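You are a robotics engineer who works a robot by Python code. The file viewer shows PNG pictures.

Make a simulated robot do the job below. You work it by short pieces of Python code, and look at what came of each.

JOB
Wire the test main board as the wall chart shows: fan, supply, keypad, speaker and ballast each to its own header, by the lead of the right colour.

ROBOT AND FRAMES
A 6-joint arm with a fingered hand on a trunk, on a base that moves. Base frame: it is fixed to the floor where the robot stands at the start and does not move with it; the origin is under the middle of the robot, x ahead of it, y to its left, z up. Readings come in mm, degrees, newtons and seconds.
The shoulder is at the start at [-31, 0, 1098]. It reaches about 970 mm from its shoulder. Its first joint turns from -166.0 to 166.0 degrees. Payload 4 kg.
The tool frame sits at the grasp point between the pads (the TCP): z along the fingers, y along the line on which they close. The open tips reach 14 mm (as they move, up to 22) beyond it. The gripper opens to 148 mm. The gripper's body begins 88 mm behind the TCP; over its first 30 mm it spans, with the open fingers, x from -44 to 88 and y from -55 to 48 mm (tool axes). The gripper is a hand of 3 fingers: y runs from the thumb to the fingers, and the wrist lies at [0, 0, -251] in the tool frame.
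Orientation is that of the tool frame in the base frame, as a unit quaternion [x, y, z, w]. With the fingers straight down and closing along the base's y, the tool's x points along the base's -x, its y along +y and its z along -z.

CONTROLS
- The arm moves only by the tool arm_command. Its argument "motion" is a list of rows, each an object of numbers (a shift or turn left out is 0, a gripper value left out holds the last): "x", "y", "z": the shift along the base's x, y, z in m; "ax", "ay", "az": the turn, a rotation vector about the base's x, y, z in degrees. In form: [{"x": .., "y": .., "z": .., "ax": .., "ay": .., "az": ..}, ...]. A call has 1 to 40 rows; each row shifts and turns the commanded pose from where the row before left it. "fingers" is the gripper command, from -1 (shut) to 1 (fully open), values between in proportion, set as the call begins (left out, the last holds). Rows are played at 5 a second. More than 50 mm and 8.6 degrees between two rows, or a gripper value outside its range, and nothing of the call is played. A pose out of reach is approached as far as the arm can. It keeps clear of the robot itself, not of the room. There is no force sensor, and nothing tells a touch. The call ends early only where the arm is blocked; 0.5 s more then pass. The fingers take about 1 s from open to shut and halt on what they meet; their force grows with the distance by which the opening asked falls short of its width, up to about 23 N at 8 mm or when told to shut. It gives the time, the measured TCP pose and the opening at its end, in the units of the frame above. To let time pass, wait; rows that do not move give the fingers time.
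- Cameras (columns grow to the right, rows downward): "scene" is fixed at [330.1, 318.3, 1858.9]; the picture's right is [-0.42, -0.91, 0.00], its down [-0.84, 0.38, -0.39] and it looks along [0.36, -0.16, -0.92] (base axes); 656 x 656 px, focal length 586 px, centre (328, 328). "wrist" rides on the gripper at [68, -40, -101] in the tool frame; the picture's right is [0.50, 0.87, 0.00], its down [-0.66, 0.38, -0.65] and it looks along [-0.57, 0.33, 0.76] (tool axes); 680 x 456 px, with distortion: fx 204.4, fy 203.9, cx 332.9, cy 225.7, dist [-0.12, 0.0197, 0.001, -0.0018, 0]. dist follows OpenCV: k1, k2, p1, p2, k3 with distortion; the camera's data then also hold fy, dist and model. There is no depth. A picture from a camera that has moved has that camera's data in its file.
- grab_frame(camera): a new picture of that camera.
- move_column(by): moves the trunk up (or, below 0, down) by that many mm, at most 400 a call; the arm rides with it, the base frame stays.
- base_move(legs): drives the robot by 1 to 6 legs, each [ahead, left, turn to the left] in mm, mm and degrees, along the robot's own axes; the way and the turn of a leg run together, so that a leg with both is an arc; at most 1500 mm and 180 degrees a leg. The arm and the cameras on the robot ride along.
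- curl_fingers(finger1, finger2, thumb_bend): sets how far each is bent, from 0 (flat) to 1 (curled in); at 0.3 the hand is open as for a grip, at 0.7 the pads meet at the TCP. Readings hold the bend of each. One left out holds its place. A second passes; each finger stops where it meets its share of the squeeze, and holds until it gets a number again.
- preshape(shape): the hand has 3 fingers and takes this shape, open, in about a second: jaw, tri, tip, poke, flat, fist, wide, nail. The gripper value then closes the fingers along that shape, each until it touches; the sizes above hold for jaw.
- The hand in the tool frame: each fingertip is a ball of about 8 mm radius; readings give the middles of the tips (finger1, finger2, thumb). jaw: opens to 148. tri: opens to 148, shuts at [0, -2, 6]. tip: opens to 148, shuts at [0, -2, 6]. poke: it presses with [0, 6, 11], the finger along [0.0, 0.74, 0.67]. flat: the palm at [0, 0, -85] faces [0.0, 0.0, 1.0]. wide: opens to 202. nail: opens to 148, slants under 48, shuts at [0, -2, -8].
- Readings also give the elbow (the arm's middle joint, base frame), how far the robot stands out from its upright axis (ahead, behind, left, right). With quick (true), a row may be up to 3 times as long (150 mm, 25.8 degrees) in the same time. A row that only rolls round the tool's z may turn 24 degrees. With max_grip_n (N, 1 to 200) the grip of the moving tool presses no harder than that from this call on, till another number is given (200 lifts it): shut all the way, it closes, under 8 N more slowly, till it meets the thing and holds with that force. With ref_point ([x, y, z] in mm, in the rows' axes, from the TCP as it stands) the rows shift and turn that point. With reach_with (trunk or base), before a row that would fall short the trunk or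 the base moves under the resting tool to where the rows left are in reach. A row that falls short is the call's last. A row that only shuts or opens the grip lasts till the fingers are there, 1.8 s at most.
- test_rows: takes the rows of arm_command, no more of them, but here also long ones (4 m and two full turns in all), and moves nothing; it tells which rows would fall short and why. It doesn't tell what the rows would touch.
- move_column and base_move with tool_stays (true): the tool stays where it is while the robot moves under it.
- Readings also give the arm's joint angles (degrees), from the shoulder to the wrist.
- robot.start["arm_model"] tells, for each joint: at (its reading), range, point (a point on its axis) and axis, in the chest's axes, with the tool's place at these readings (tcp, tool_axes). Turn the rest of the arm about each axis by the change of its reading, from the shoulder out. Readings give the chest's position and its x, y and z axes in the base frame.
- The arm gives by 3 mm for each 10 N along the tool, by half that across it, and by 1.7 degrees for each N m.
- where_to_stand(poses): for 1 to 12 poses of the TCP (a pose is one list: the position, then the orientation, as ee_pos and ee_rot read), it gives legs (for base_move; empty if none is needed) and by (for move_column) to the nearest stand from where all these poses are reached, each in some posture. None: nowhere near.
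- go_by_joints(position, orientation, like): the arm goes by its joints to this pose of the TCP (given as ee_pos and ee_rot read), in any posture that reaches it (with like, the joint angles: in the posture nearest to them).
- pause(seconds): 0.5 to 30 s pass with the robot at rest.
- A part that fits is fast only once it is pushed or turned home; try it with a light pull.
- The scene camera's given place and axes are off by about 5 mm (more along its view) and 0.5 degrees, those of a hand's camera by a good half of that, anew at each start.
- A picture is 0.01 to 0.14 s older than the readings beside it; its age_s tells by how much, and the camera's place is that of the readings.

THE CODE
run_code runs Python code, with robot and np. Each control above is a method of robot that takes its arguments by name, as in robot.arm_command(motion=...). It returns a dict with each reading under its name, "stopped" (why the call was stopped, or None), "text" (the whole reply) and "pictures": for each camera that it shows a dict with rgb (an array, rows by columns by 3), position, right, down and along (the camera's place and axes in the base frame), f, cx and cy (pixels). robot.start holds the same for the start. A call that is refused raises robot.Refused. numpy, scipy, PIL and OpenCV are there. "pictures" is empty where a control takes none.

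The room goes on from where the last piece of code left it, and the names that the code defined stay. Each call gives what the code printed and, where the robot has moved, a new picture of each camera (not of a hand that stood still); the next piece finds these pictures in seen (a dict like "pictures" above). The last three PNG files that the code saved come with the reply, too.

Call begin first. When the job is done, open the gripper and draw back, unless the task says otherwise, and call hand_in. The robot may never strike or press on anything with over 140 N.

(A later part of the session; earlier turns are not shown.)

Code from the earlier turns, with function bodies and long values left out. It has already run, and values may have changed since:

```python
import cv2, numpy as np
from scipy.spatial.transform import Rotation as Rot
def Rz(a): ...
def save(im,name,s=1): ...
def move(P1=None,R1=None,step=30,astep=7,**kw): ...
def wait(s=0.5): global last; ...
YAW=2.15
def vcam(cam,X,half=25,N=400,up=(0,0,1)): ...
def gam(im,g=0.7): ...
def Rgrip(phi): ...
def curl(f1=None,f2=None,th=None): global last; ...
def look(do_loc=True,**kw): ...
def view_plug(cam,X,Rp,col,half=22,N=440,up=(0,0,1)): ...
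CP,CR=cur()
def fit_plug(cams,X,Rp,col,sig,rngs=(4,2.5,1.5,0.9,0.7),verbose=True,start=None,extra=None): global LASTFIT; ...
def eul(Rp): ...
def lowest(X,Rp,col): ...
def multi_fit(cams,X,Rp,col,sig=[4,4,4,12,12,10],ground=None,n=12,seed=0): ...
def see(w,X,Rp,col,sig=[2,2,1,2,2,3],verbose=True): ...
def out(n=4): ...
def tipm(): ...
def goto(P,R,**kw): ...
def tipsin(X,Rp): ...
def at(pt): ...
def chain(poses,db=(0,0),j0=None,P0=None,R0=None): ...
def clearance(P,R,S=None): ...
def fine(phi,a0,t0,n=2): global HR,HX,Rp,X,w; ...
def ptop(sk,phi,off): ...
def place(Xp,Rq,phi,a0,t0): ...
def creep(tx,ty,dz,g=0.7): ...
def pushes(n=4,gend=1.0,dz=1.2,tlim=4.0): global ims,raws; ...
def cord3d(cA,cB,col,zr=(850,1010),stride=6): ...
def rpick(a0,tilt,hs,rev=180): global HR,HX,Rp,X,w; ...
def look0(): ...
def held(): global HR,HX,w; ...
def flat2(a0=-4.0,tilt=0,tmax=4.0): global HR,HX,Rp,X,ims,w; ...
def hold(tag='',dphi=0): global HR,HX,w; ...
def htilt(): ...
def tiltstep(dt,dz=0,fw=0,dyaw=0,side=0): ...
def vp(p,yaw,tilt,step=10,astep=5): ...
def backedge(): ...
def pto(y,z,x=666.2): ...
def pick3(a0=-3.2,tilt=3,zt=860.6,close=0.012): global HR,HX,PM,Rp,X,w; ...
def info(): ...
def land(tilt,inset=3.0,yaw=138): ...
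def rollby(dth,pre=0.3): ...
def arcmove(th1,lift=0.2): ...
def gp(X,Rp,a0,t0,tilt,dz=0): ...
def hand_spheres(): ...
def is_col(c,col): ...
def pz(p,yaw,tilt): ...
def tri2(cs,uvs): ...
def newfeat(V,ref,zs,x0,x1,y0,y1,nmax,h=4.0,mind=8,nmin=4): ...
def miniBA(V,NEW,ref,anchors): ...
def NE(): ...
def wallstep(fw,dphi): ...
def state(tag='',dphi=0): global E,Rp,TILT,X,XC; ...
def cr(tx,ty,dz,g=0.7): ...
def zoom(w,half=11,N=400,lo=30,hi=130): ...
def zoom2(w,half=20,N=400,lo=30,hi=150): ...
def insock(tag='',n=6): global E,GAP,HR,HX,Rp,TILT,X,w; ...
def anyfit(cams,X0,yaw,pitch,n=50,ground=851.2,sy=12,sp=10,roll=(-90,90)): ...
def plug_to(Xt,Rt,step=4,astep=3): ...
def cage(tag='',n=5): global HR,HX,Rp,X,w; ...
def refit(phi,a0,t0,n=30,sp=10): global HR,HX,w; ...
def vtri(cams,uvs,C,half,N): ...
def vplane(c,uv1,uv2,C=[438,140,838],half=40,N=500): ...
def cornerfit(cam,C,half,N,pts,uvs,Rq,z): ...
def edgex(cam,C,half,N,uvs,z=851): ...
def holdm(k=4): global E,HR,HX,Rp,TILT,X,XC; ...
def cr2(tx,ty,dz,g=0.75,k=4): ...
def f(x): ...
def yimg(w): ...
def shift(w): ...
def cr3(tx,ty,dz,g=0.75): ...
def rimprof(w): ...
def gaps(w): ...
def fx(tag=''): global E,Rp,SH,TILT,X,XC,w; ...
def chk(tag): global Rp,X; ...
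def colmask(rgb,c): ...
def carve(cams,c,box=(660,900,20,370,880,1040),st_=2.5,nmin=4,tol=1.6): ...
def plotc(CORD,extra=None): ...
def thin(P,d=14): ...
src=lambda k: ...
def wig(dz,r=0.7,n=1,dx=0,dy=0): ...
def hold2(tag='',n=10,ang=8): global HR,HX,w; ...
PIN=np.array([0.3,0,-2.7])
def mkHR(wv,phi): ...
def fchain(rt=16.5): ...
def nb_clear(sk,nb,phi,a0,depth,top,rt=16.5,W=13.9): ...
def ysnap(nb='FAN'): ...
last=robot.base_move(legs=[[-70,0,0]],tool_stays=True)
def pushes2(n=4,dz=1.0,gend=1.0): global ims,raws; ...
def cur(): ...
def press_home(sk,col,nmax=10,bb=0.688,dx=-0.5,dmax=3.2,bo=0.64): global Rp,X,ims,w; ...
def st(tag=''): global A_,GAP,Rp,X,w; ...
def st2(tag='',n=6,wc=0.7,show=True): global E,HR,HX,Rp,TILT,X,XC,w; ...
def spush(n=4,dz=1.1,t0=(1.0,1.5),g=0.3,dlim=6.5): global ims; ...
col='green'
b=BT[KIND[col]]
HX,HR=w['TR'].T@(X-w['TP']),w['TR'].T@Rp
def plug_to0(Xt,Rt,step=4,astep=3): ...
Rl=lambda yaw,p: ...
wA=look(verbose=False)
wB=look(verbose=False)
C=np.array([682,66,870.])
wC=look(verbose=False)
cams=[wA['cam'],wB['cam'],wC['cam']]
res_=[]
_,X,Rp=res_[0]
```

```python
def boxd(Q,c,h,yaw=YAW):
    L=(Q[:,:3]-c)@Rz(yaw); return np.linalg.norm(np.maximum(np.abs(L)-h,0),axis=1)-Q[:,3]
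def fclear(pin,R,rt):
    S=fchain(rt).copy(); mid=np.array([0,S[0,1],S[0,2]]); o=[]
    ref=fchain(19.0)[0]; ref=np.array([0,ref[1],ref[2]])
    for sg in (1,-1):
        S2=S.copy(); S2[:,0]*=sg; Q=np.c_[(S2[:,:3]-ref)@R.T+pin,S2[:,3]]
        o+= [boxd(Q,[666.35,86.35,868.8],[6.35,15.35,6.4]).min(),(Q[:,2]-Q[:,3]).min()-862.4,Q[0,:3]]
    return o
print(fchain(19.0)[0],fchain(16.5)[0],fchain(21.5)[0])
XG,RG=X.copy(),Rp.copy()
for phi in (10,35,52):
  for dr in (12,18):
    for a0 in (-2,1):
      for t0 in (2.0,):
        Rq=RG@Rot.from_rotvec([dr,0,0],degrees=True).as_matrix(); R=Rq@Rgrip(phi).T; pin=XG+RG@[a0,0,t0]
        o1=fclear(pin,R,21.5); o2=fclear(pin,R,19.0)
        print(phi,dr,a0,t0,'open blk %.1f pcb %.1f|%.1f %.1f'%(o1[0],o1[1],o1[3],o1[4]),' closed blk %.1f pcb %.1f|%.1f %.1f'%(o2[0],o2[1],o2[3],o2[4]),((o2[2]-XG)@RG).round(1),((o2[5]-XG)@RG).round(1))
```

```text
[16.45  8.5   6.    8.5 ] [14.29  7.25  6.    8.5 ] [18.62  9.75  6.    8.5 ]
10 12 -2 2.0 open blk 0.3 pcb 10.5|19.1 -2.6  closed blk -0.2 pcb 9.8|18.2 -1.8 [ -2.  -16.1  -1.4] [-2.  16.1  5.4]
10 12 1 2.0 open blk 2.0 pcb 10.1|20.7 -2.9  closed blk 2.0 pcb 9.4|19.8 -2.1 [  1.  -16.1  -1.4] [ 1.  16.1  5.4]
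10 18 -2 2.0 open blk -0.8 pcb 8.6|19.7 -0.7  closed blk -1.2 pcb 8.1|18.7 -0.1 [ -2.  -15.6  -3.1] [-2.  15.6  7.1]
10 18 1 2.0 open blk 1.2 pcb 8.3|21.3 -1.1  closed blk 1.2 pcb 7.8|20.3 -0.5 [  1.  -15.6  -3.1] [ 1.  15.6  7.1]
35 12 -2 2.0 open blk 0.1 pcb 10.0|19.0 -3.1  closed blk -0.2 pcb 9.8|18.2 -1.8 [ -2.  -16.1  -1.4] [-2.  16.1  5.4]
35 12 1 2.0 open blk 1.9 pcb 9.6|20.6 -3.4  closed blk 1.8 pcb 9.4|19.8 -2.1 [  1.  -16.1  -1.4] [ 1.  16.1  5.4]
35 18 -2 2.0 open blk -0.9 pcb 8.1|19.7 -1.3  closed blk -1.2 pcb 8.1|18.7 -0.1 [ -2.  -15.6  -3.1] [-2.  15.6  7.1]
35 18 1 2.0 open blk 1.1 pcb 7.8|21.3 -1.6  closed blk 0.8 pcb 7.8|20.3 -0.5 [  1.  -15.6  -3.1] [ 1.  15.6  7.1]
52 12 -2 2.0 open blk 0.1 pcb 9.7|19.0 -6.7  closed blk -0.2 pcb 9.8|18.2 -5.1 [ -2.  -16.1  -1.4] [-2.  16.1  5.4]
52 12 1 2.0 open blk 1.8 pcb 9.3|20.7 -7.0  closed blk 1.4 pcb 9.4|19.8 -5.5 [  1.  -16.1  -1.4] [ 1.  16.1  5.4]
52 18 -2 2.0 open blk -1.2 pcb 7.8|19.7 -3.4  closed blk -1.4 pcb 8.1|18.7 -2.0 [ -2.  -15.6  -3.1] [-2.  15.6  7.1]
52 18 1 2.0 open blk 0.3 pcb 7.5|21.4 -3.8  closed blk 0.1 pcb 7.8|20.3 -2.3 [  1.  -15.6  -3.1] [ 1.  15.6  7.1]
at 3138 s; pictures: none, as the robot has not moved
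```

```python
ims=[]; curl(b-0.012,b-0.012,0.6); w=look(verbose=False)
Rq=RG@Rot.from_rotvec([19,0,0],degrees=True).as_matrix(); pin=XG+RG@[0.5,0,3.0]
R1=Rq@Rgrip(35).T; print(eul(Rq)); chain([('over',(pin+Rq[:,2]*22-R1@tipm(),R1)),('at',(pin-R1@tipm(),R1))])
goto(pin+Rq[:,2]*24-R1@tipm(),R1,step=6,astep=4); wait(); w=look(verbose=False); X,Rp=see(w,XG,RG,col,sig=[1.5,1.5,1,3,3,3]); print(tipsin(X,Rp))
place(pin,Rq,35,0,8); w=look(verbose=False); X,Rp=see(w,XG,RG,col,sig=[1.5,1.5,1,3,3,3]); print(tipsin(X,Rp),(w['TP']+np.array(last['fingertips'])@w['TR'].T).round(1))
save(view_plug(w['cam'],X,Rp,col,32,500),'a.png')
```

```text
[-54.5   6.5 -13.6]
over           [ -16.   41.    0.   38.  -35.   90. -113.] e0.0 tube 20
at             [ -16.   39.    0.   45.  -35.   85. -110.] e0.0 tube 21
  see [687.1  72.4 873.5] [-53.2   5.3 -32.5] 44 53
[[1.3, -25.0, 19.3], [1.9, 12.3, 31.8]]
  see [687.   72.4 873.7] [-53.5   5.8 -30.9] 76 84
[[0.6, -20.5, 4.6], [1.0, 17.1, 16.0]] [[676.   61.7 888.1]
 [706.4  84.8 878.5]
 [714.3  48.7 901.2]]
at 3144 s; pictures: scene, wrist, a.png
```

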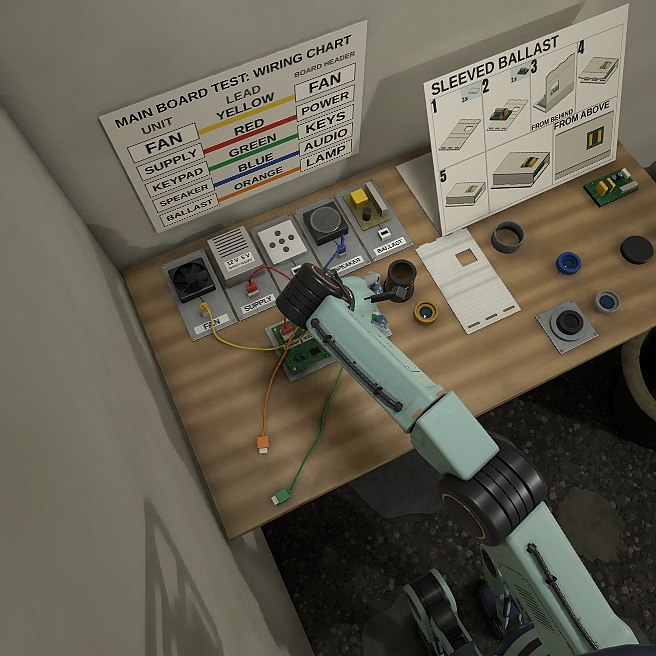

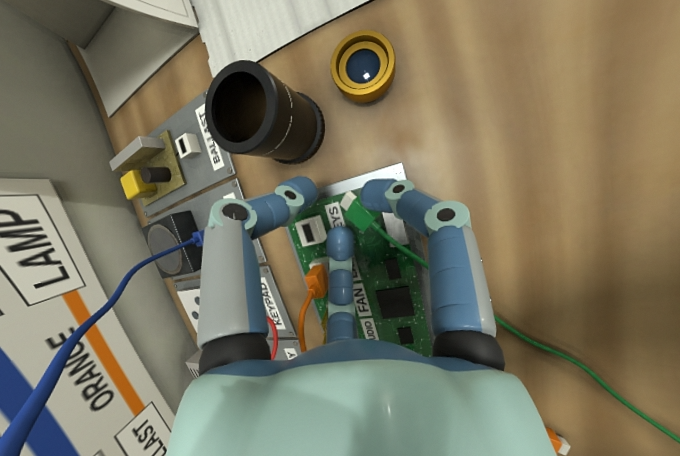

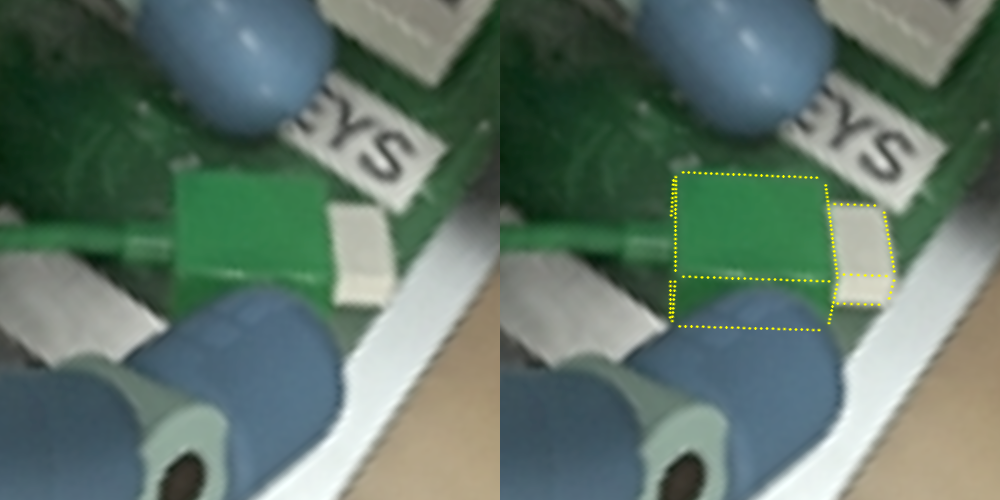

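```python
ims=[]
XG,RG=0.5*(XG+X),Rot.from_matrix([RG,Rp]).mean().as_matrix(); pin=XG+RG@[0.0,0,3.0]
place(pin,Rq,35,0,2.5); w=look(verbose=False); X,Rp=see(w,XG,RG,col,sig=[1.5,1.5,1,3,3,3]); print(tipsin(X,Rp),(w['TP']+np.array(last['fingertips'][:2])@w['TR'].T).round(1).tolist())
curl(b-0.005,b-0.005); w=look(verbose=False)
place(pin,Rq,35,0,0); w=look(verbose=False); X,Rp=see(w,XG,RG,col,sig=[1.5,1.5,1,3,3,3]); print(tipsin(X,Rp),(w['TP']+np.array(last['fingertips'][:2])@w['TR'].T).round(1).tolist(),w['d'][:3])
save(view_plug(w['cam'],X,Rp,col,32,500),'a.png')
```

```text
see [687.   72.4 873.8] [-53.8   5.9 -29.9] 81 98
[[-0.0, -19.9, -0.1], [-0.1, 17.9, 10.7]] [[673.7, 61.4, 883.6], [703.8, 84.8, 874.1]]
  see [687.8  72.8 873.9] [-52.3   6.5 -28.5] 90 114
[[-0.2, -18.0, -1.2], [1.9, 17.0, 7.1]] [[675.2, 62.3, 881.4], [703.3, 82.7, 871.8]] [ 1.15 -1.16  1.48]
at 3148 s; pictures: scene, wrist, a.png
```

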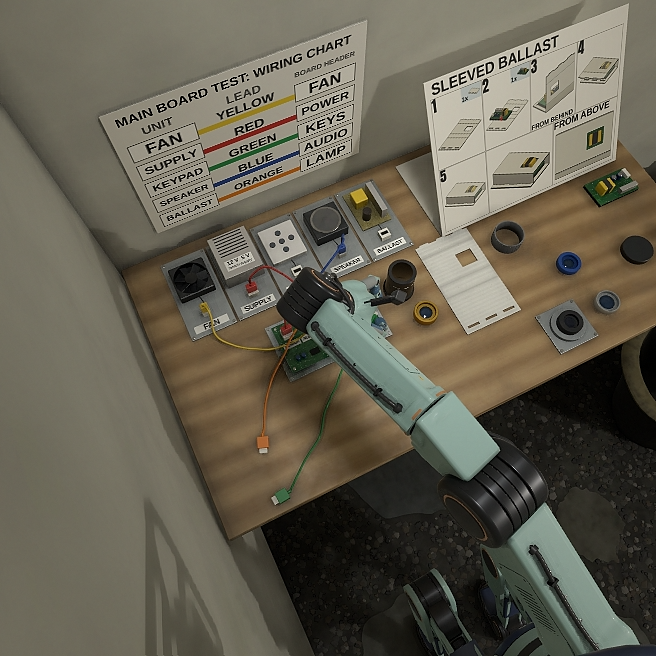

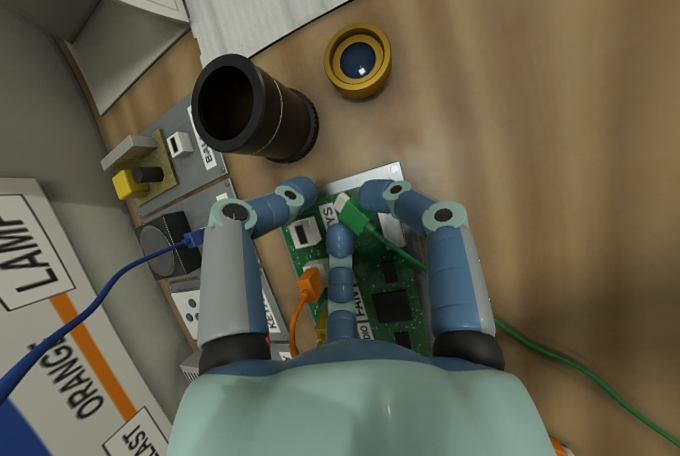

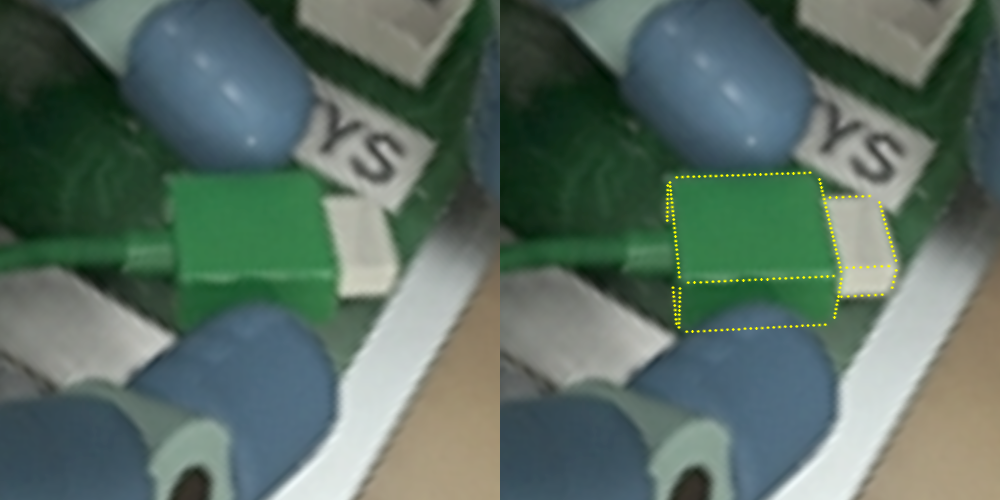

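```python
ims=[];raws=[]
move(CP+[0,0,-0.7]); wait(); w=look(verbose=False); X,Rp=see(w,X,Rp,col,sig=[1.5,1.5,1,3,3,3]); print(tipsin(X,Rp))
HX,HR=w['TR'].T@(X-w['TP']),w['TR'].T@Rp; PIN[:]=(tipm()-HX)@HR
curl(b+0.012,b+0.012); wait(); hold2('pinch',n=6,ang=5)
move(CP+[0,0,5],step=2); wait(); hold2('up5',n=6,ang=5)
out(2)
```

```text
see [687.8  72.9 873.8] [-52.    6.4 -27.9] 92 115
[[-0.6, -18.4, -0.5], [1.9, 17.2, 8.8]]
pinch phi 47.0 w [-1.    0.03 -0.03] tips [[-1.7, -17.6, 2.5], [-0.2, 16.2, 1.9]] inl 78 X [688.2  70.3 873.5] [-55.3  18.7 -13.6] [[19.4, 9.4, 5.9], [-14.4, 9.7, 6.5]] d [ 0.9 -1.9  1. ]
up5 phi 42.7 w [-1.    0.04 -0.05] tips [[-1.8, -16.3, 6.6], [-2.1, 17.3, 5.5]] inl 57 X [690.1  70.9 873. ] [-53.   14.8 -12.5] [[16.9, 8.2, 6.8], [-16.6, 10.4, 5.8]] d [ 2.2 -1.1 -0.3]
at 3154 s; pictures: scene, wrist, a.png
```

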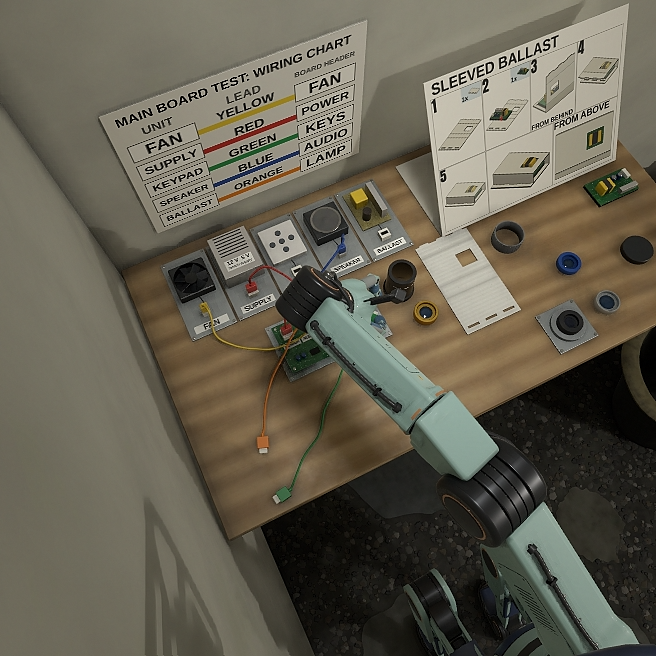

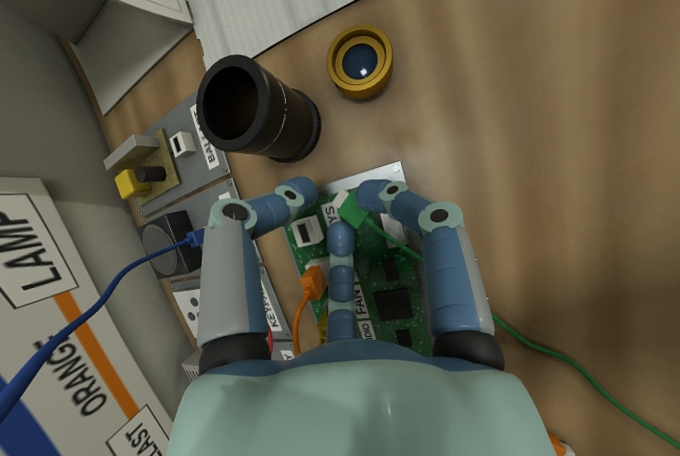

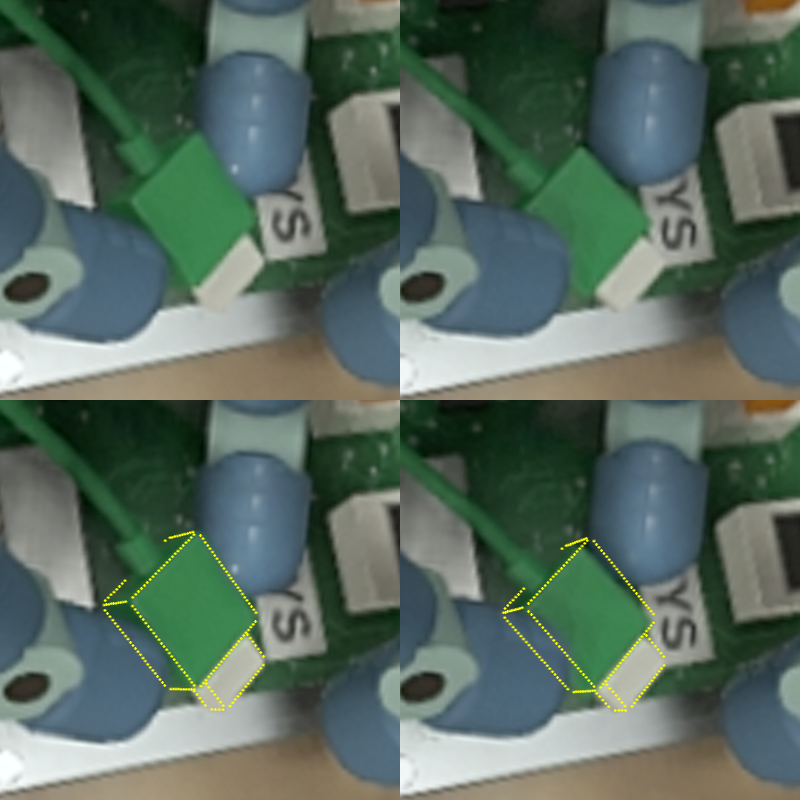

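```python
X,Rp=at(HX),w['TR']@HR
curl(b-0.008,b-0.008); wait(); w=look(verbose=False); X,Rp=multi_fit(w['cam'],X,Rp,col,sig=[3,3,3,8,8,5],ground=862.4,n=8); print(tipsin(X,Rp))
save(view_plug(w['cam'],X,Rp,col,32,500),'a.png')
XG,RG=X.copy(),Rp.copy()
for phi in (50,58):
  for dr in (0,5):
    for a0 in (-4.5,-2):
      for t0 in (0,1.5):
        Rq=RG@Rot.from_rotvec([dr,0,0],degrees=True).as_matrix(); R=Rq@Rgrip(phi).T; pin=XG+RG@[a0,0,t0]
        o1=fclear(pin,R,20.5); o2=fclear(pin,R,17.0)
        print(phi,dr,a0,t0,'open blk %.1f pcb %.1f|%.1f %.1f'%(o1[0],o1[1],o1[3],o1[4]),' closed blk %.1f pcb %.1f|%.1f %.1f'%(o2[0],o2[1],o2[3],o2[4]))
```

```text
multi [689.8  70.3 871.2] [-54.8  12.3 -13.3] (53, 72) lowest 862.4
[[-4.7, -17.2, 6.9], [-3.9, 21.1, 7.2]]
50 0 -4.5 0 open blk -1.9 pcb 4.8|19.2 -3.2  closed blk -2.4 pcb 5.1|17.8 -1.5
50 0 -4.5 1.5 open blk -1.1 pcb 6.2|19.6 -1.8  closed blk -1.5 pcb 6.6|18.2 -0.0
50 0 -2 0 open blk -0.6 pcb 4.2|20.5 -3.7  closed blk -1.0 pcb 4.6|19.1 -2.0
50 0 -2 1.5 open blk 0.3 pcb 5.7|20.9 -2.3  closed blk -0.1 pcb 6.0|19.6 -0.6
50 5 -4.5 0 open blk -3.3 pcb 3.3|19.6 -1.7  closed blk -3.5 pcb 3.9|18.1 -0.2
50 5 -4.5 1.5 open blk -2.4 pcb 4.7|20.1 -0.3  closed blk -2.5 pcb 5.3|18.5 1.2
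50 5 -2 0 open blk -1.8 pcb 2.8|20.9 -2.2  closed blk -2.2 pcb 3.4|19.4 -0.7
50 5 -2 1.5 open blk -1.1 pcb 4.2|21.4 -0.8  closed blk -1.3 pcb 4.8|19.8 0.7
58 0 -4.5 0 open blk -2.7 pcb 4.7|19.2 -4.8  closed blk -3.0 pcb 5.2|17.7 -2.9
58 0 -4.5 1.5 open blk -1.7 pcb 6.1|19.6 -3.3  closed blk -1.9 pcb 6.7|18.2 -1.4
58 0 -2 0 open blk -1.3 pcb 4.2|20.5 -5.3  closed blk -1.9 pcb 4.7|19.1 -3.4
58 0 -2 1.5 open blk -0.5 pcb 5.6|21.0 -3.9  closed blk -0.9 pcb 6.1|19.5 -2.0
58 5 -4.5 0 open blk -4.0 pcb 3.2|19.6 -2.1  closed blk -4.6 pcb 4.0|18.0 -0.4
58 5 -4.5 1.5 open blk -3.3 pcb 4.6|20.1 -0.6  closed blk -3.5 pcb 5.4|18.5 1.0
58 5 -2 0 open blk -2.4 pcb 2.7|21.0 -2.6  closed blk -3.4 pcb 3.5|19.3 -0.9
58 5 -2 1.5 open blk -1.9 pcb 4.1|21.4 -1.2  closed blk -2.5 pcb 4.9|19.8 0.5
at 3155 s; pictures: scene, wrist, a.png
```

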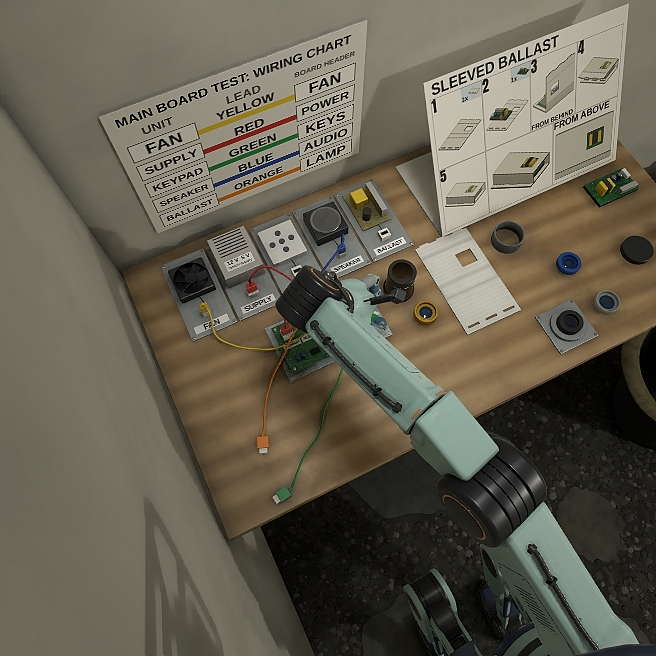

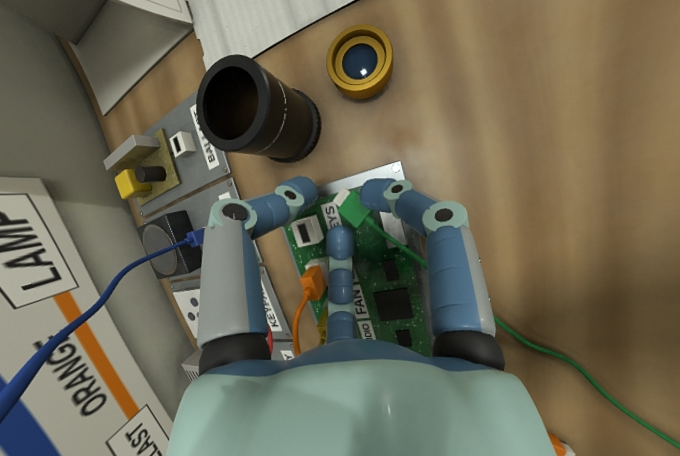

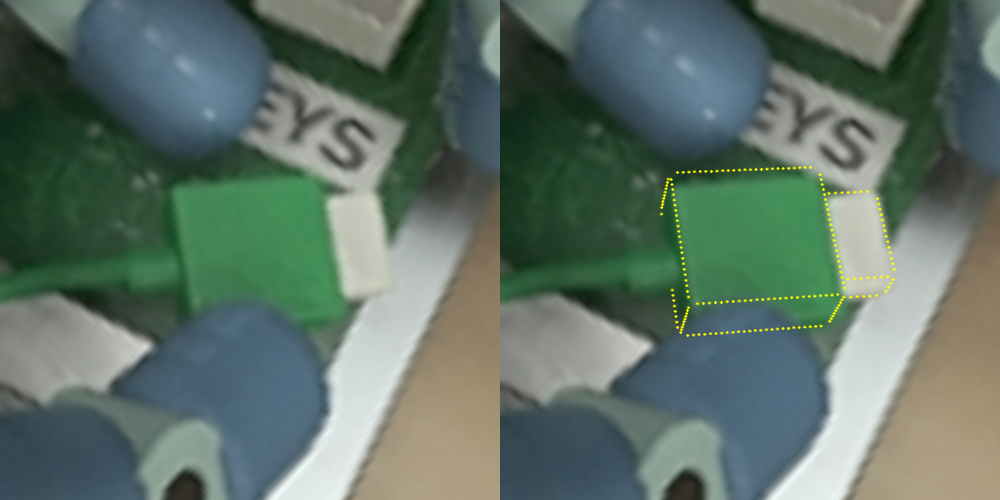

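```python
wA=w
place(XG,Rz(305),30,0,20); wB=look(verbose=False)
res_=[]
for r in (-12,-6,0,5):
  for p in (10,16):
    X2,R2=fit_plug([wA['cam'],wB['cam']],XG+[0,0,-1],Rot.from_euler('ZYX',[305,p,r],degrees=True).as_matrix(),col,[4,4,4,10,8,6],rngs=(3,2,1.2,0.8),verbose=False); res_.append((LASTFIT['inl'],X2,R2))
res_.sort(key=lambda r:-r[0])
for r in res_[:4]: print(r[0],r[1].round(1),eul(r[2]),lowest(r[1],r[2],col).round(1))
_,X,Rp=res_[0]; w=wB; XG,RG=X.copy(),Rp.copy()
save(np.vstack([view_plug(c_['cam'],X,Rp,col,32,420) for c_ in (wA,wB)]),'a.png')
for phi in (20,35):
  for dr in (-4,0):
    for a0 in (-3,-1):
      for t0 in (2.5,3.5):
        Rq=RG@Rot.from_rotvec([dr,0,0],degrees=True).as_matrix(); R=Rq@Rgrip(phi).T; pin=XG+RG@[a0,0,t0]
        o1=fclear(pin,R,20.5); o2=fclear(pin,R,19.0)
        print(phi,dr,a0,t0,'open blk %.1f pcb %.1f|%.1f %.1f'%(o1[0],o1[1],o1[3],o1[4]),' closed blk %.1f pcb %.1f|%.1f %.1f'%(o2[0],o2[1],o2[3],o2[4]))
```

```text
115 [689.4  69.8 869.6] [-53.   11.2  -6. ] 862.1
110 [689.3  69.8 869.6] [-52.6  11.3  -4.2] 862.3
102 [688.9  69.8 872.6] [-52.6  14.2  -2.9] 865.1
98 [688.8  69.9 873.2] [-52.3  14.7  -0.9] 865.8
20 -4 -3 2.5 open blk 1.2 pcb 4.7|19.9 -1.4  closed blk 1.0 pcb 4.6|19.3 -1.0
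20 -4 -3 3.5 open blk 1.5 pcb 5.6|20.1 -0.4  closed blk 1.4 pcb 5.5|19.5 -0.1
20 -4 -1 2.5 open blk 2.8 pcb 4.3|21.0 -1.8  closed blk 2.6 pcb 4.2|20.4 -1.4
20 -4 -1 3.5 open blk 3.0 pcb 5.3|21.2 -0.8  closed blk 2.9 pcb 5.1|20.6 -0.5
20 0 -3 2.5 open blk 1.0 pcb 3.5|20.2 -0.2  closed blk 0.8 pcb 3.4|19.6 0.1
20 0 -3 3.5 open blk 1.2 pcb 4.4|20.4 0.8  closed blk 1.0 pcb 4.4|19.8 1.0
20 0 -1 2.5 open blk 2.5 pcb 3.1|21.3 -0.6  closed blk 2.4 pcb 3.1|20.7 -0.3
20 0 -1 3.5 open blk 2.7 pcb 4.1|21.5 0.4  closed blk 2.6 pcb 4.0|20.9 0.7
35 -4 -3 2.5 open blk 0.8 pcb 4.5|19.9 -1.6  closed blk 0.6 pcb 4.6|19.3 -1.0
35 -4 -3 3.5 open blk 1.2 pcb 5.5|20.1 -0.6  closed blk 1.1 pcb 5.5|19.5 -0.1
35 -4 -1 2.5 open blk 2.2 pcb 4.1|21.0 -2.0  closed blk 2.0 pcb 4.2|20.4 -1.4
35 -4 -1 3.5 open blk 2.6 pcb 5.1|21.2 -1.0  closed blk 2.4 pcb 5.1|20.6 -0.5
35 0 -3 2.5 open blk 0.2 pcb 3.3|20.2 -0.4  closed blk 0.1 pcb 3.4|19.6 0.1
35 0 -3 3.5 open blk 0.7 pcb 4.3|20.4 0.6  closed blk 0.5 pcb 4.4|19.8 1.0
35 0 -1 2.5 open blk 1.6 pcb 2.9|21.3 -0.8  closed blk 1.4 pcb 3.1|20.7 -0.3
35 0 -1 3.5 open blk 2.0 pcb 3.9|21.5 0.2  closed blk 1.9 pcb 4.0|20.9 0.7
at 3158 s; pictures: scene, wrist, a.png
```

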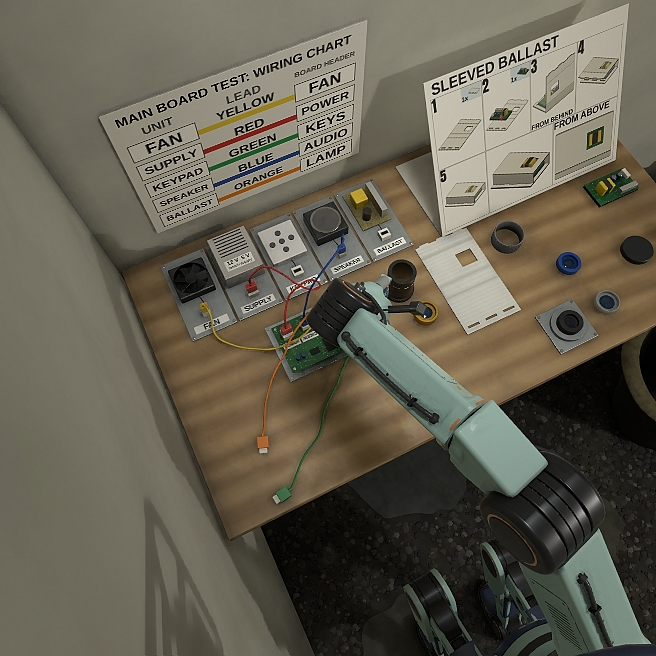

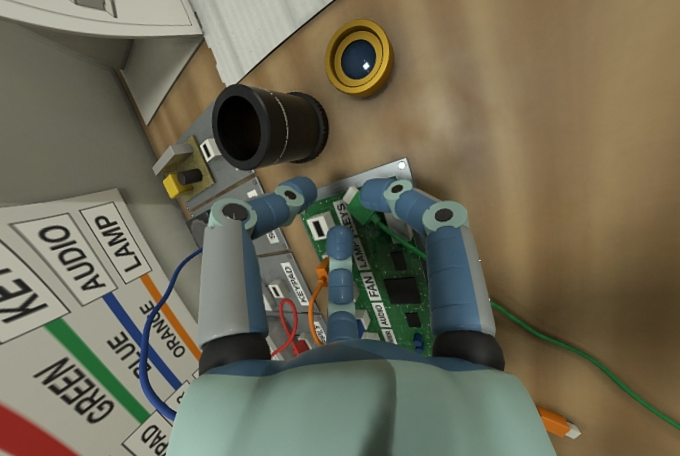

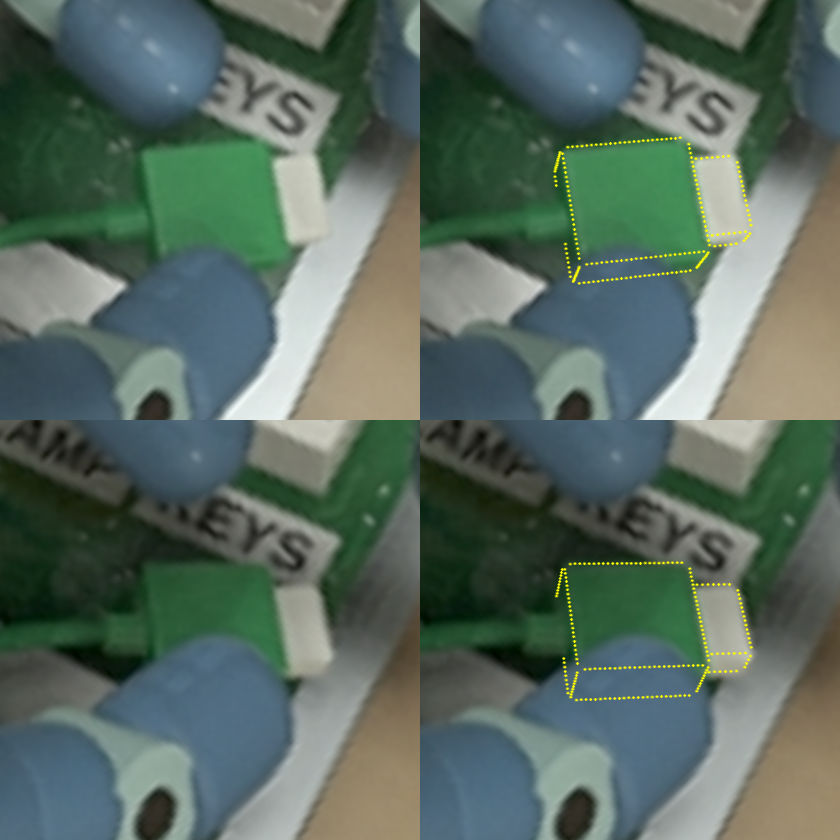

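```python
ims=[]
Rq=RG@Rot.from_rotvec([1.5,0,0],degrees=True).as_matrix(); pin=XG+RG@[-2.3,0,3.0]
place(pin,Rq,25,0,6); w=look(verbose=False); X,Rp=see(w,XG,RG,col,sig=[1.5,1.5,0.6,3,3,3]); print(tipsin(X,Rp),(w['TP']+np.array(last['fingertips'][:2])@w['TR'].T).round(1).tolist())
pin=0.5*(pin+X+Rp@[-2.3,0,3.0])
curl(b-0.005,b-0.005); w=look(verbose=False)
place(pin,Rq,25,0,1.5); w=look(verbose=False); place(pin,Rq,25,0,0); w=look(verbose=False); X,Rp=see(w,XG,RG,col,sig=[1.5,1.5,0.6,3,3,3]); print(tipsin(X,Rp),(w['TP']+np.array(last['fingertips'][:2])@w['TR'].T).round(1).tolist(),w['d'][:3])
save(view_plug(w['cam'],X,Rp,col,32,500),'a.png')
```

```text
see [688.9  69.2 869.8] [-53.6   9.8  -6.8] 59 76
[[-3.0, -20.4, 7.9], [-3.4, 17.9, 9.9]] [[672.7, 58.7, 880.4], [703.0, 82.1, 878.0]]
Traceback (most recent call last):
  File "code599", line 6, in <module>
    place(pin,Rq,25,0,1.5); w=look(verbose=False); place(pin,Rq,25,0,0); w=look(verbose=False); X,Rp=see(w,XG,RG,col,sig=[1.5,1.5,0.6,3,3,3]); print(tipsin(X,Rp),(w['TP']+np.array(last['fingertips'][:2])@w['TR'].T).round(1).tolist(),w['d'][:3])
    ~~~~~^^^^^^^^^^^^^^^^^
  File "code296", line 3, in place
    R1=Rq@Rgrip(phi).T@w['TR'].T@CR; pt=tipm(); move_pt(pt,CP+CR@pt+(Xp+Rq@[a0,0,t0]-at(pt)),R1,step=2,astep=2); wait()
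                                                ~~~~~~~^^^^^^^^^^^^^^^^^^^^^^^^^^^^^^^^^^^^^^^^^^^^^^^^^^^^^^^^
  File "code34", line 10, in move_pt
    r=cmd(rows); e=resid(); RES.append(e)
  File "code63", line 27, in cmd
    if v<5 and v<c0[k]-0.01: raise RuntimeError('clearance %s %.0f at %s'%(k,v,P.round(0)))
                             ^^^^^^^^^^^^^^^^^^^^^^^^^^^^^^^^^^^^^^^^^^^^^^^^^^^^^^^^^^^^^^
RuntimeError: clearance tube 5 at [694.  65. 883.]
at 3162 s; pictures: scene, wrist
```

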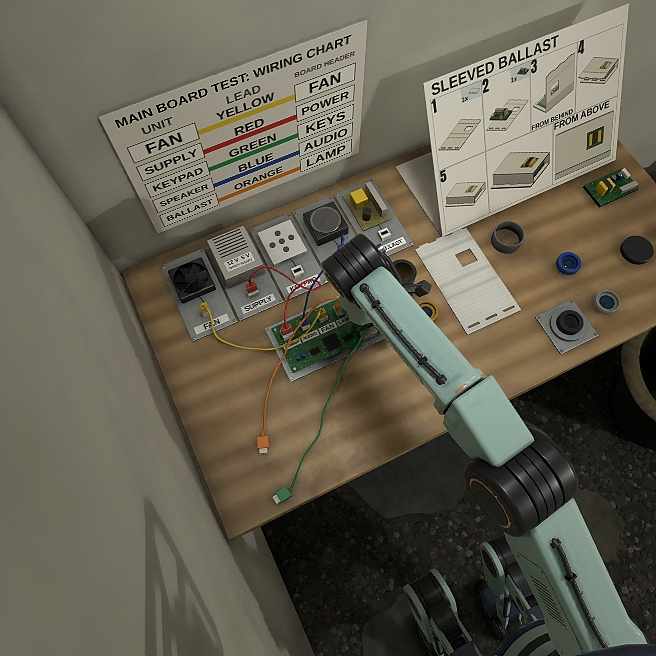

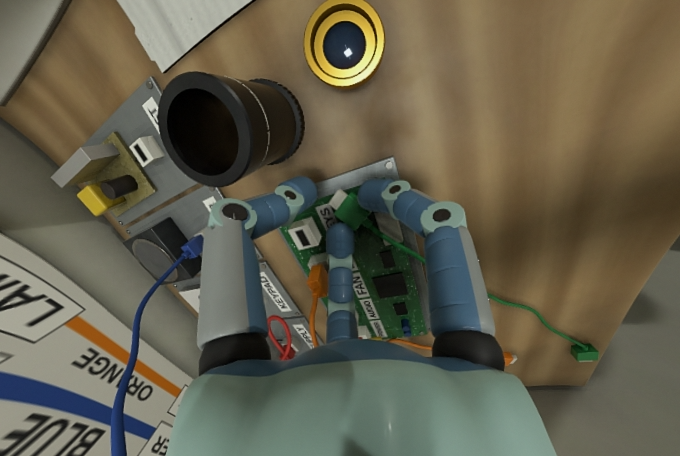

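```python
pin=pin+RG@[0.8,0,0]
place(pin,Rq,35,0,5); w=look(verbose=False); print(clearance(CP,CR))
place(pin,Rq,35,0,1.5); w=look(verbose=False); place(pin,Rq,35,0,0); w=look(verbose=False); X,Rp=see(w,XG,RG,col,sig=[1.5,1.5,0.6,3,3,3]); print(tipsin(X,Rp),(w['TP']+np.array(last['fingertips'][:2])@w['TR'].T).round(1).tolist(),w['d'][:3],clearance(CP,CR)['tube'])
save(view_plug(w['cam'],X,Rp,col,32,500),'a.png')
```

```text
{'wall': np.float64(236.58844194353236), 'back': np.float64(271.76373468659733), 'tube': np.float64(14.07531598499775), 'ring': np.float64(54.67967897438689), 'supply': np.float64(172.34113735329615), 'sign': np.float64(179.38815807066797)}
  see [688.7  69.4 870.3] [-53.2  10.6  -1.3] 75 88
[[-1.4, -17.1, 4.1], [-3.4, 17.7, 2.4]] [[674.8, 59.7, 875.0], [701.1, 82.4, 872.8]] [ 0.85 -1.93  1.43] 15.481017821195167
at 3166 s; pictures: scene, wrist, a.png
```

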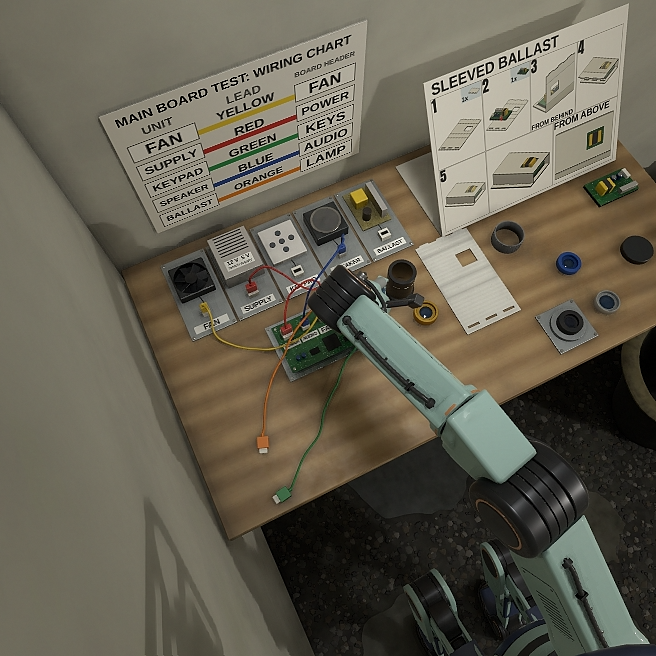

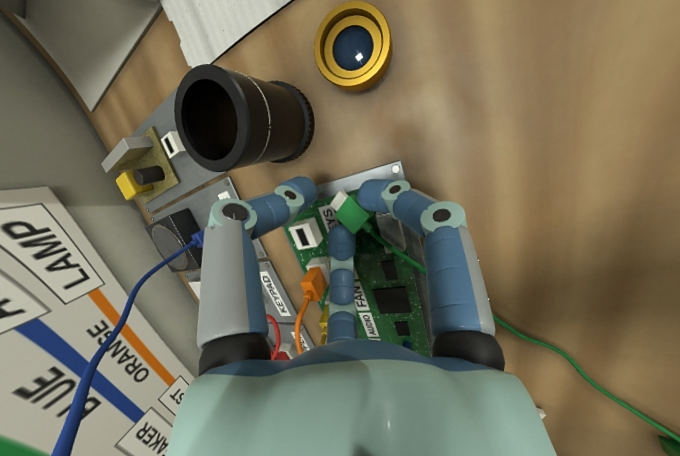

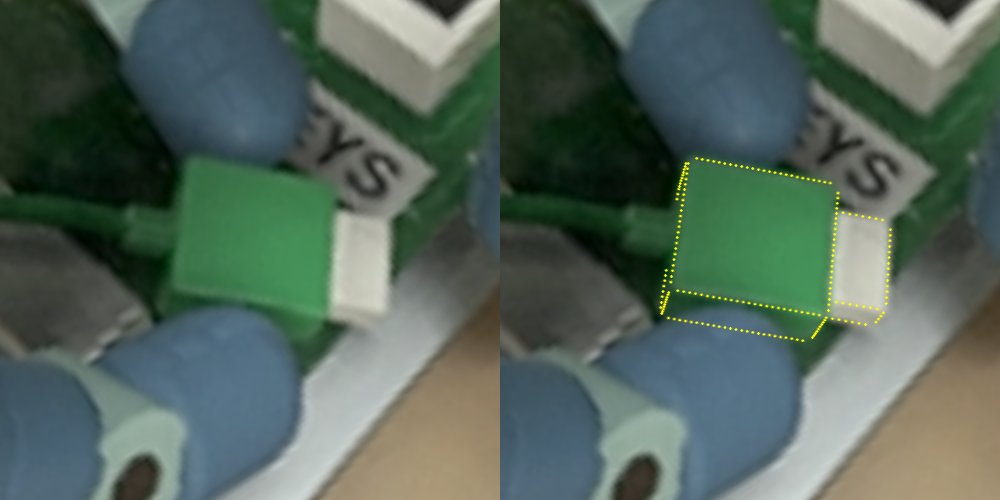

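```python
ims=[];raws=[]
move(CP+[0.3,-0.4,-1.2]); wait(); w=look(verbose=False); X,Rp=see(w,X,Rp,col,sig=[1.5,1.5,0.6,3,3,3]); print(tipsin(X,Rp),at(tipm()))
HX,HR=w['TR'].T@(X-w['TP']),w['TR'].T@Rp; PIN[:]=(tipm()-HX)@HR
curl(b+0.017,b+0.017); wait(); hold2('pinch',n=6,ang=5)
move(CP+[0,0,5],step=2); wait(); hold2('up5',n=6,ang=5)
out(2)
```

```text
see [688.7  69.3 870.6] [-53.4  11.4  -0.8] 68 86
[[-0.2, -16.6, 4.0], [-1.6, 22.2, 2.3]] [690.81  71.26 873.84]
pinch phi 37.1 w [-0.98  0.15 -0.15] tips [[-5.8, -15.0, 0.1], [2.3, 13.6, 0.3]] inl 58 X [691.7  70.2 874.8] [-40.7  13.5  -0. ] [[13.7, 11.4, 4.7], [-16.0, 9.3, 5.1]] d [ 1.3 -2.   3.1]
up5 phi 25.2 w [-1.    0.01  0.08] tips [[-1.8, -14.0, 1.5], [0.4, 17.4, 2.8]] inl 61 X [691.9  72.  873.1] [-53.6   0.9  -8.5] [[10.6, 14.1, 7.3], [-20.7, 11.8, 9.6]] d [ 2.1 -2.   2.2]
at 3176 s; pictures: scene, wrist, a.png
```

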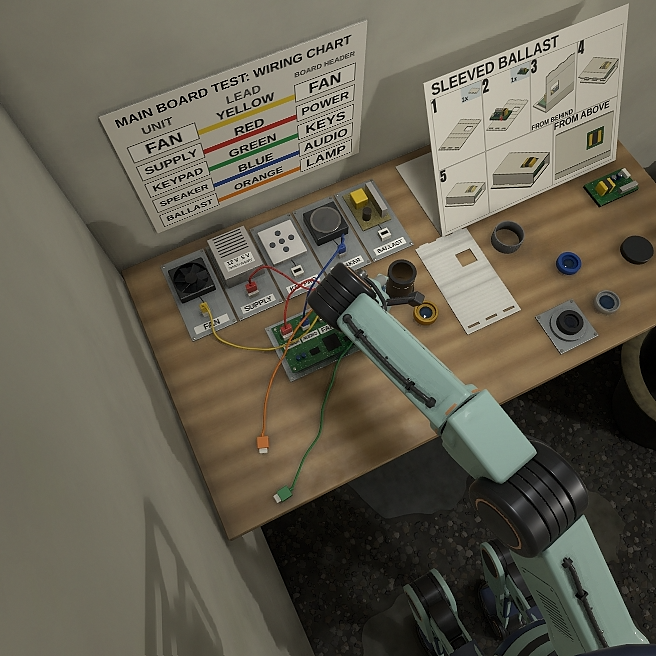

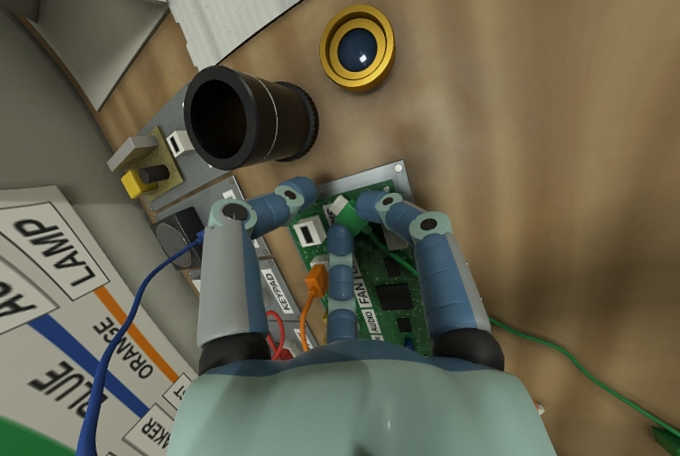

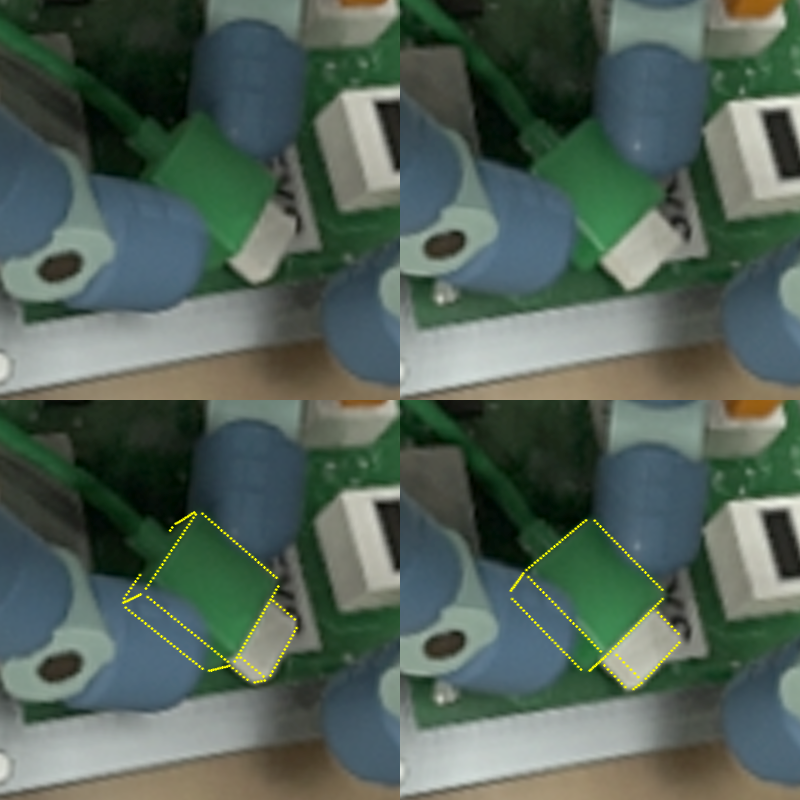

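```python
ims=[];raws=[]
print((w['TP']+np.array(last['fingertips'])@w['TR'].T).round(1).tolist(),last['bend'])
move(CP+[0,0,4],step=2); wait(); hold2('up9',n=6,ang=5); print((w['TP']+np.array(last['fingertips'])@w['TR'].T).round(1).tolist(),last['bend'])
move(CP+[0,0,4],step=2); wait(); hold2('up13',n=6,ang=5); print((w['TP']+np.array(last['fingertips'])@w['TR'].T).round(1).tolist(),last['bend'])
out(2)
```

```text
[[679.9, 65.3, 876.8], [706.3, 82.1, 873.3], [711.2, 44.0, 894.0]] [0.65, 0.61, 0.6]
up9 phi 24.9 w [-1.   -0.01  0.09] tips [[-2.1, -13.8, 1.4], [0.7, 15.6, 3.6]] inl 55 X [691.3  73.  874.4] [-54.7   0.6  -8.5] [[10.1, 15.4, 8.5], [-19.3, 11.6, 10.2]] d [ 1.5 -1.2  0.9]
[[679.1, 66.9, 877.8], [704.8, 81.6, 875.7], [710.6, 44.8, 896.7]] [0.65, 0.61, 0.6]
up13 phi 28.7 w [-0.99 -0.08  0.09] tips [[-2.2, -14.7, 2.5], [0.1, 15.9, 4.5]] inl 59 X [691.1  74.2 876.6] [-59.1   4.1  -7.2] [[10.0, 17.5, 8.0], [-20.1, 12.0, 10.2]] d [ 1.6 -1.3  0.6]
[[677.9, 68.5, 881.1], [705.2, 82.3, 879.1], [710.6, 44.7, 900.4]] [0.64, 0.6, 0.6]
at 3178 s; pictures: scene, wrist, a.png
```

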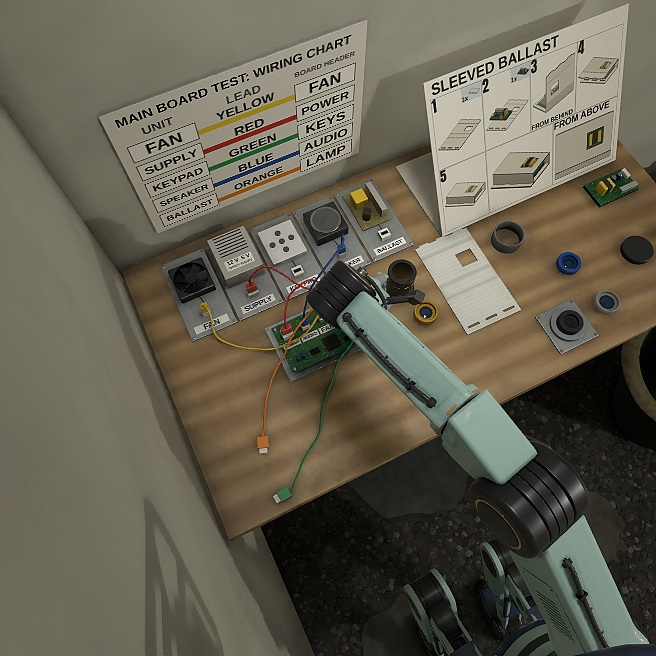

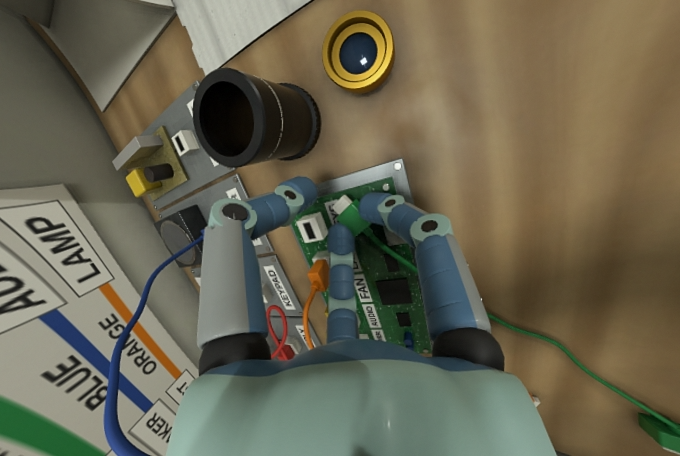

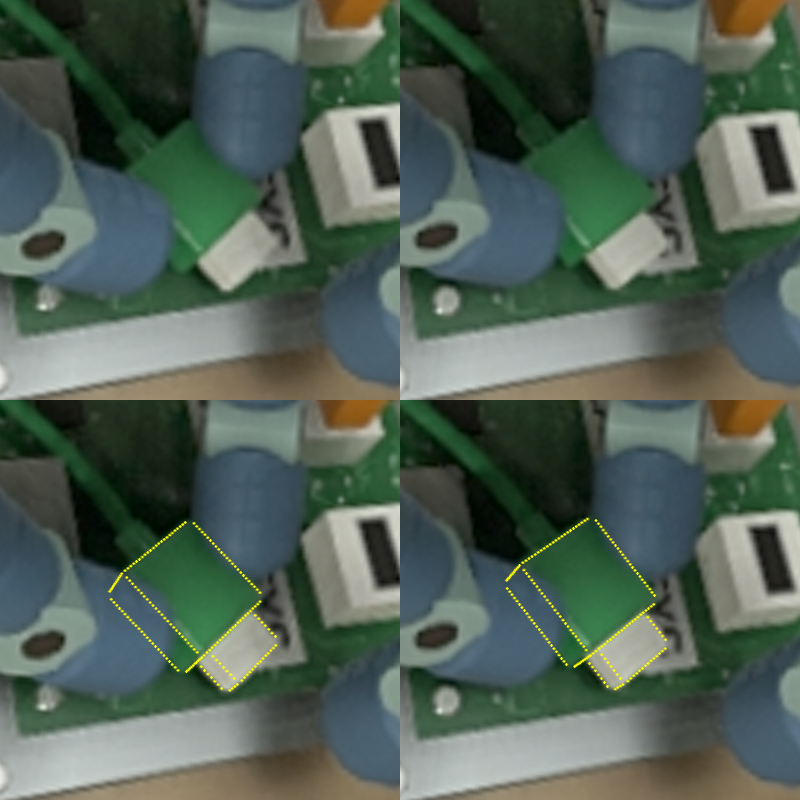

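```python
ims=[];raws=[]
def tw(): return (w['TP']+np.array(last['fingertips'])@w['TR'].T).round(1).tolist()
move(CP+[0,0,5],step=2); wait(); hold2('up18',n=6,ang=5); print(tw(),last['bend'])
wA=w
move(CP+[-3,3,3],step=2); wait(); hold2('back',n=6,ang=5); print(tw(),last['bend'])
out(2); save(gam(vcam(w['cam'],(672,92,877),45,700)['rgb'],0.7),'b.png')
```

```text
up18 phi 25.9 w [-0.99 -0.12  0.1 ] tips [[-1.7, -14.8, 2.9], [0.0, 16.0, 4.7]] inl 48 X [691.   74.5 881.3] [-61.1   1.1  -6.4] [[10.1, 18.1, 8.0], [-20.1, 12.0, 10.2]] d [ 1.7 -1.2  0.7]
[[677.6, 69.0, 885.9], [705.4, 82.4, 884.2], [710.7, 44.8, 905.4]] [0.64, 0.6, 0.6]
back phi 26.0 w [-0.99 -0.13  0.1 ] tips [[-1.7, -14.5, 2.4], [-0.2, 16.3, 4.0]] inl 55 X [686.7  76.1 885.1] [-61.4   1.2  -6.1] [[10.1, 18.1, 8.0], [-20.1, 12.0, 10.2]] d [ 0.6 -2.4  0.8]
[[673.5, 70.7, 889.1], [701.2, 84.2, 887.3], [706.6, 46.5, 908.6]] [0.64, 0.6, 0.6]
at 3181 s; pictures: scene, wrist, a.png, b.png
```

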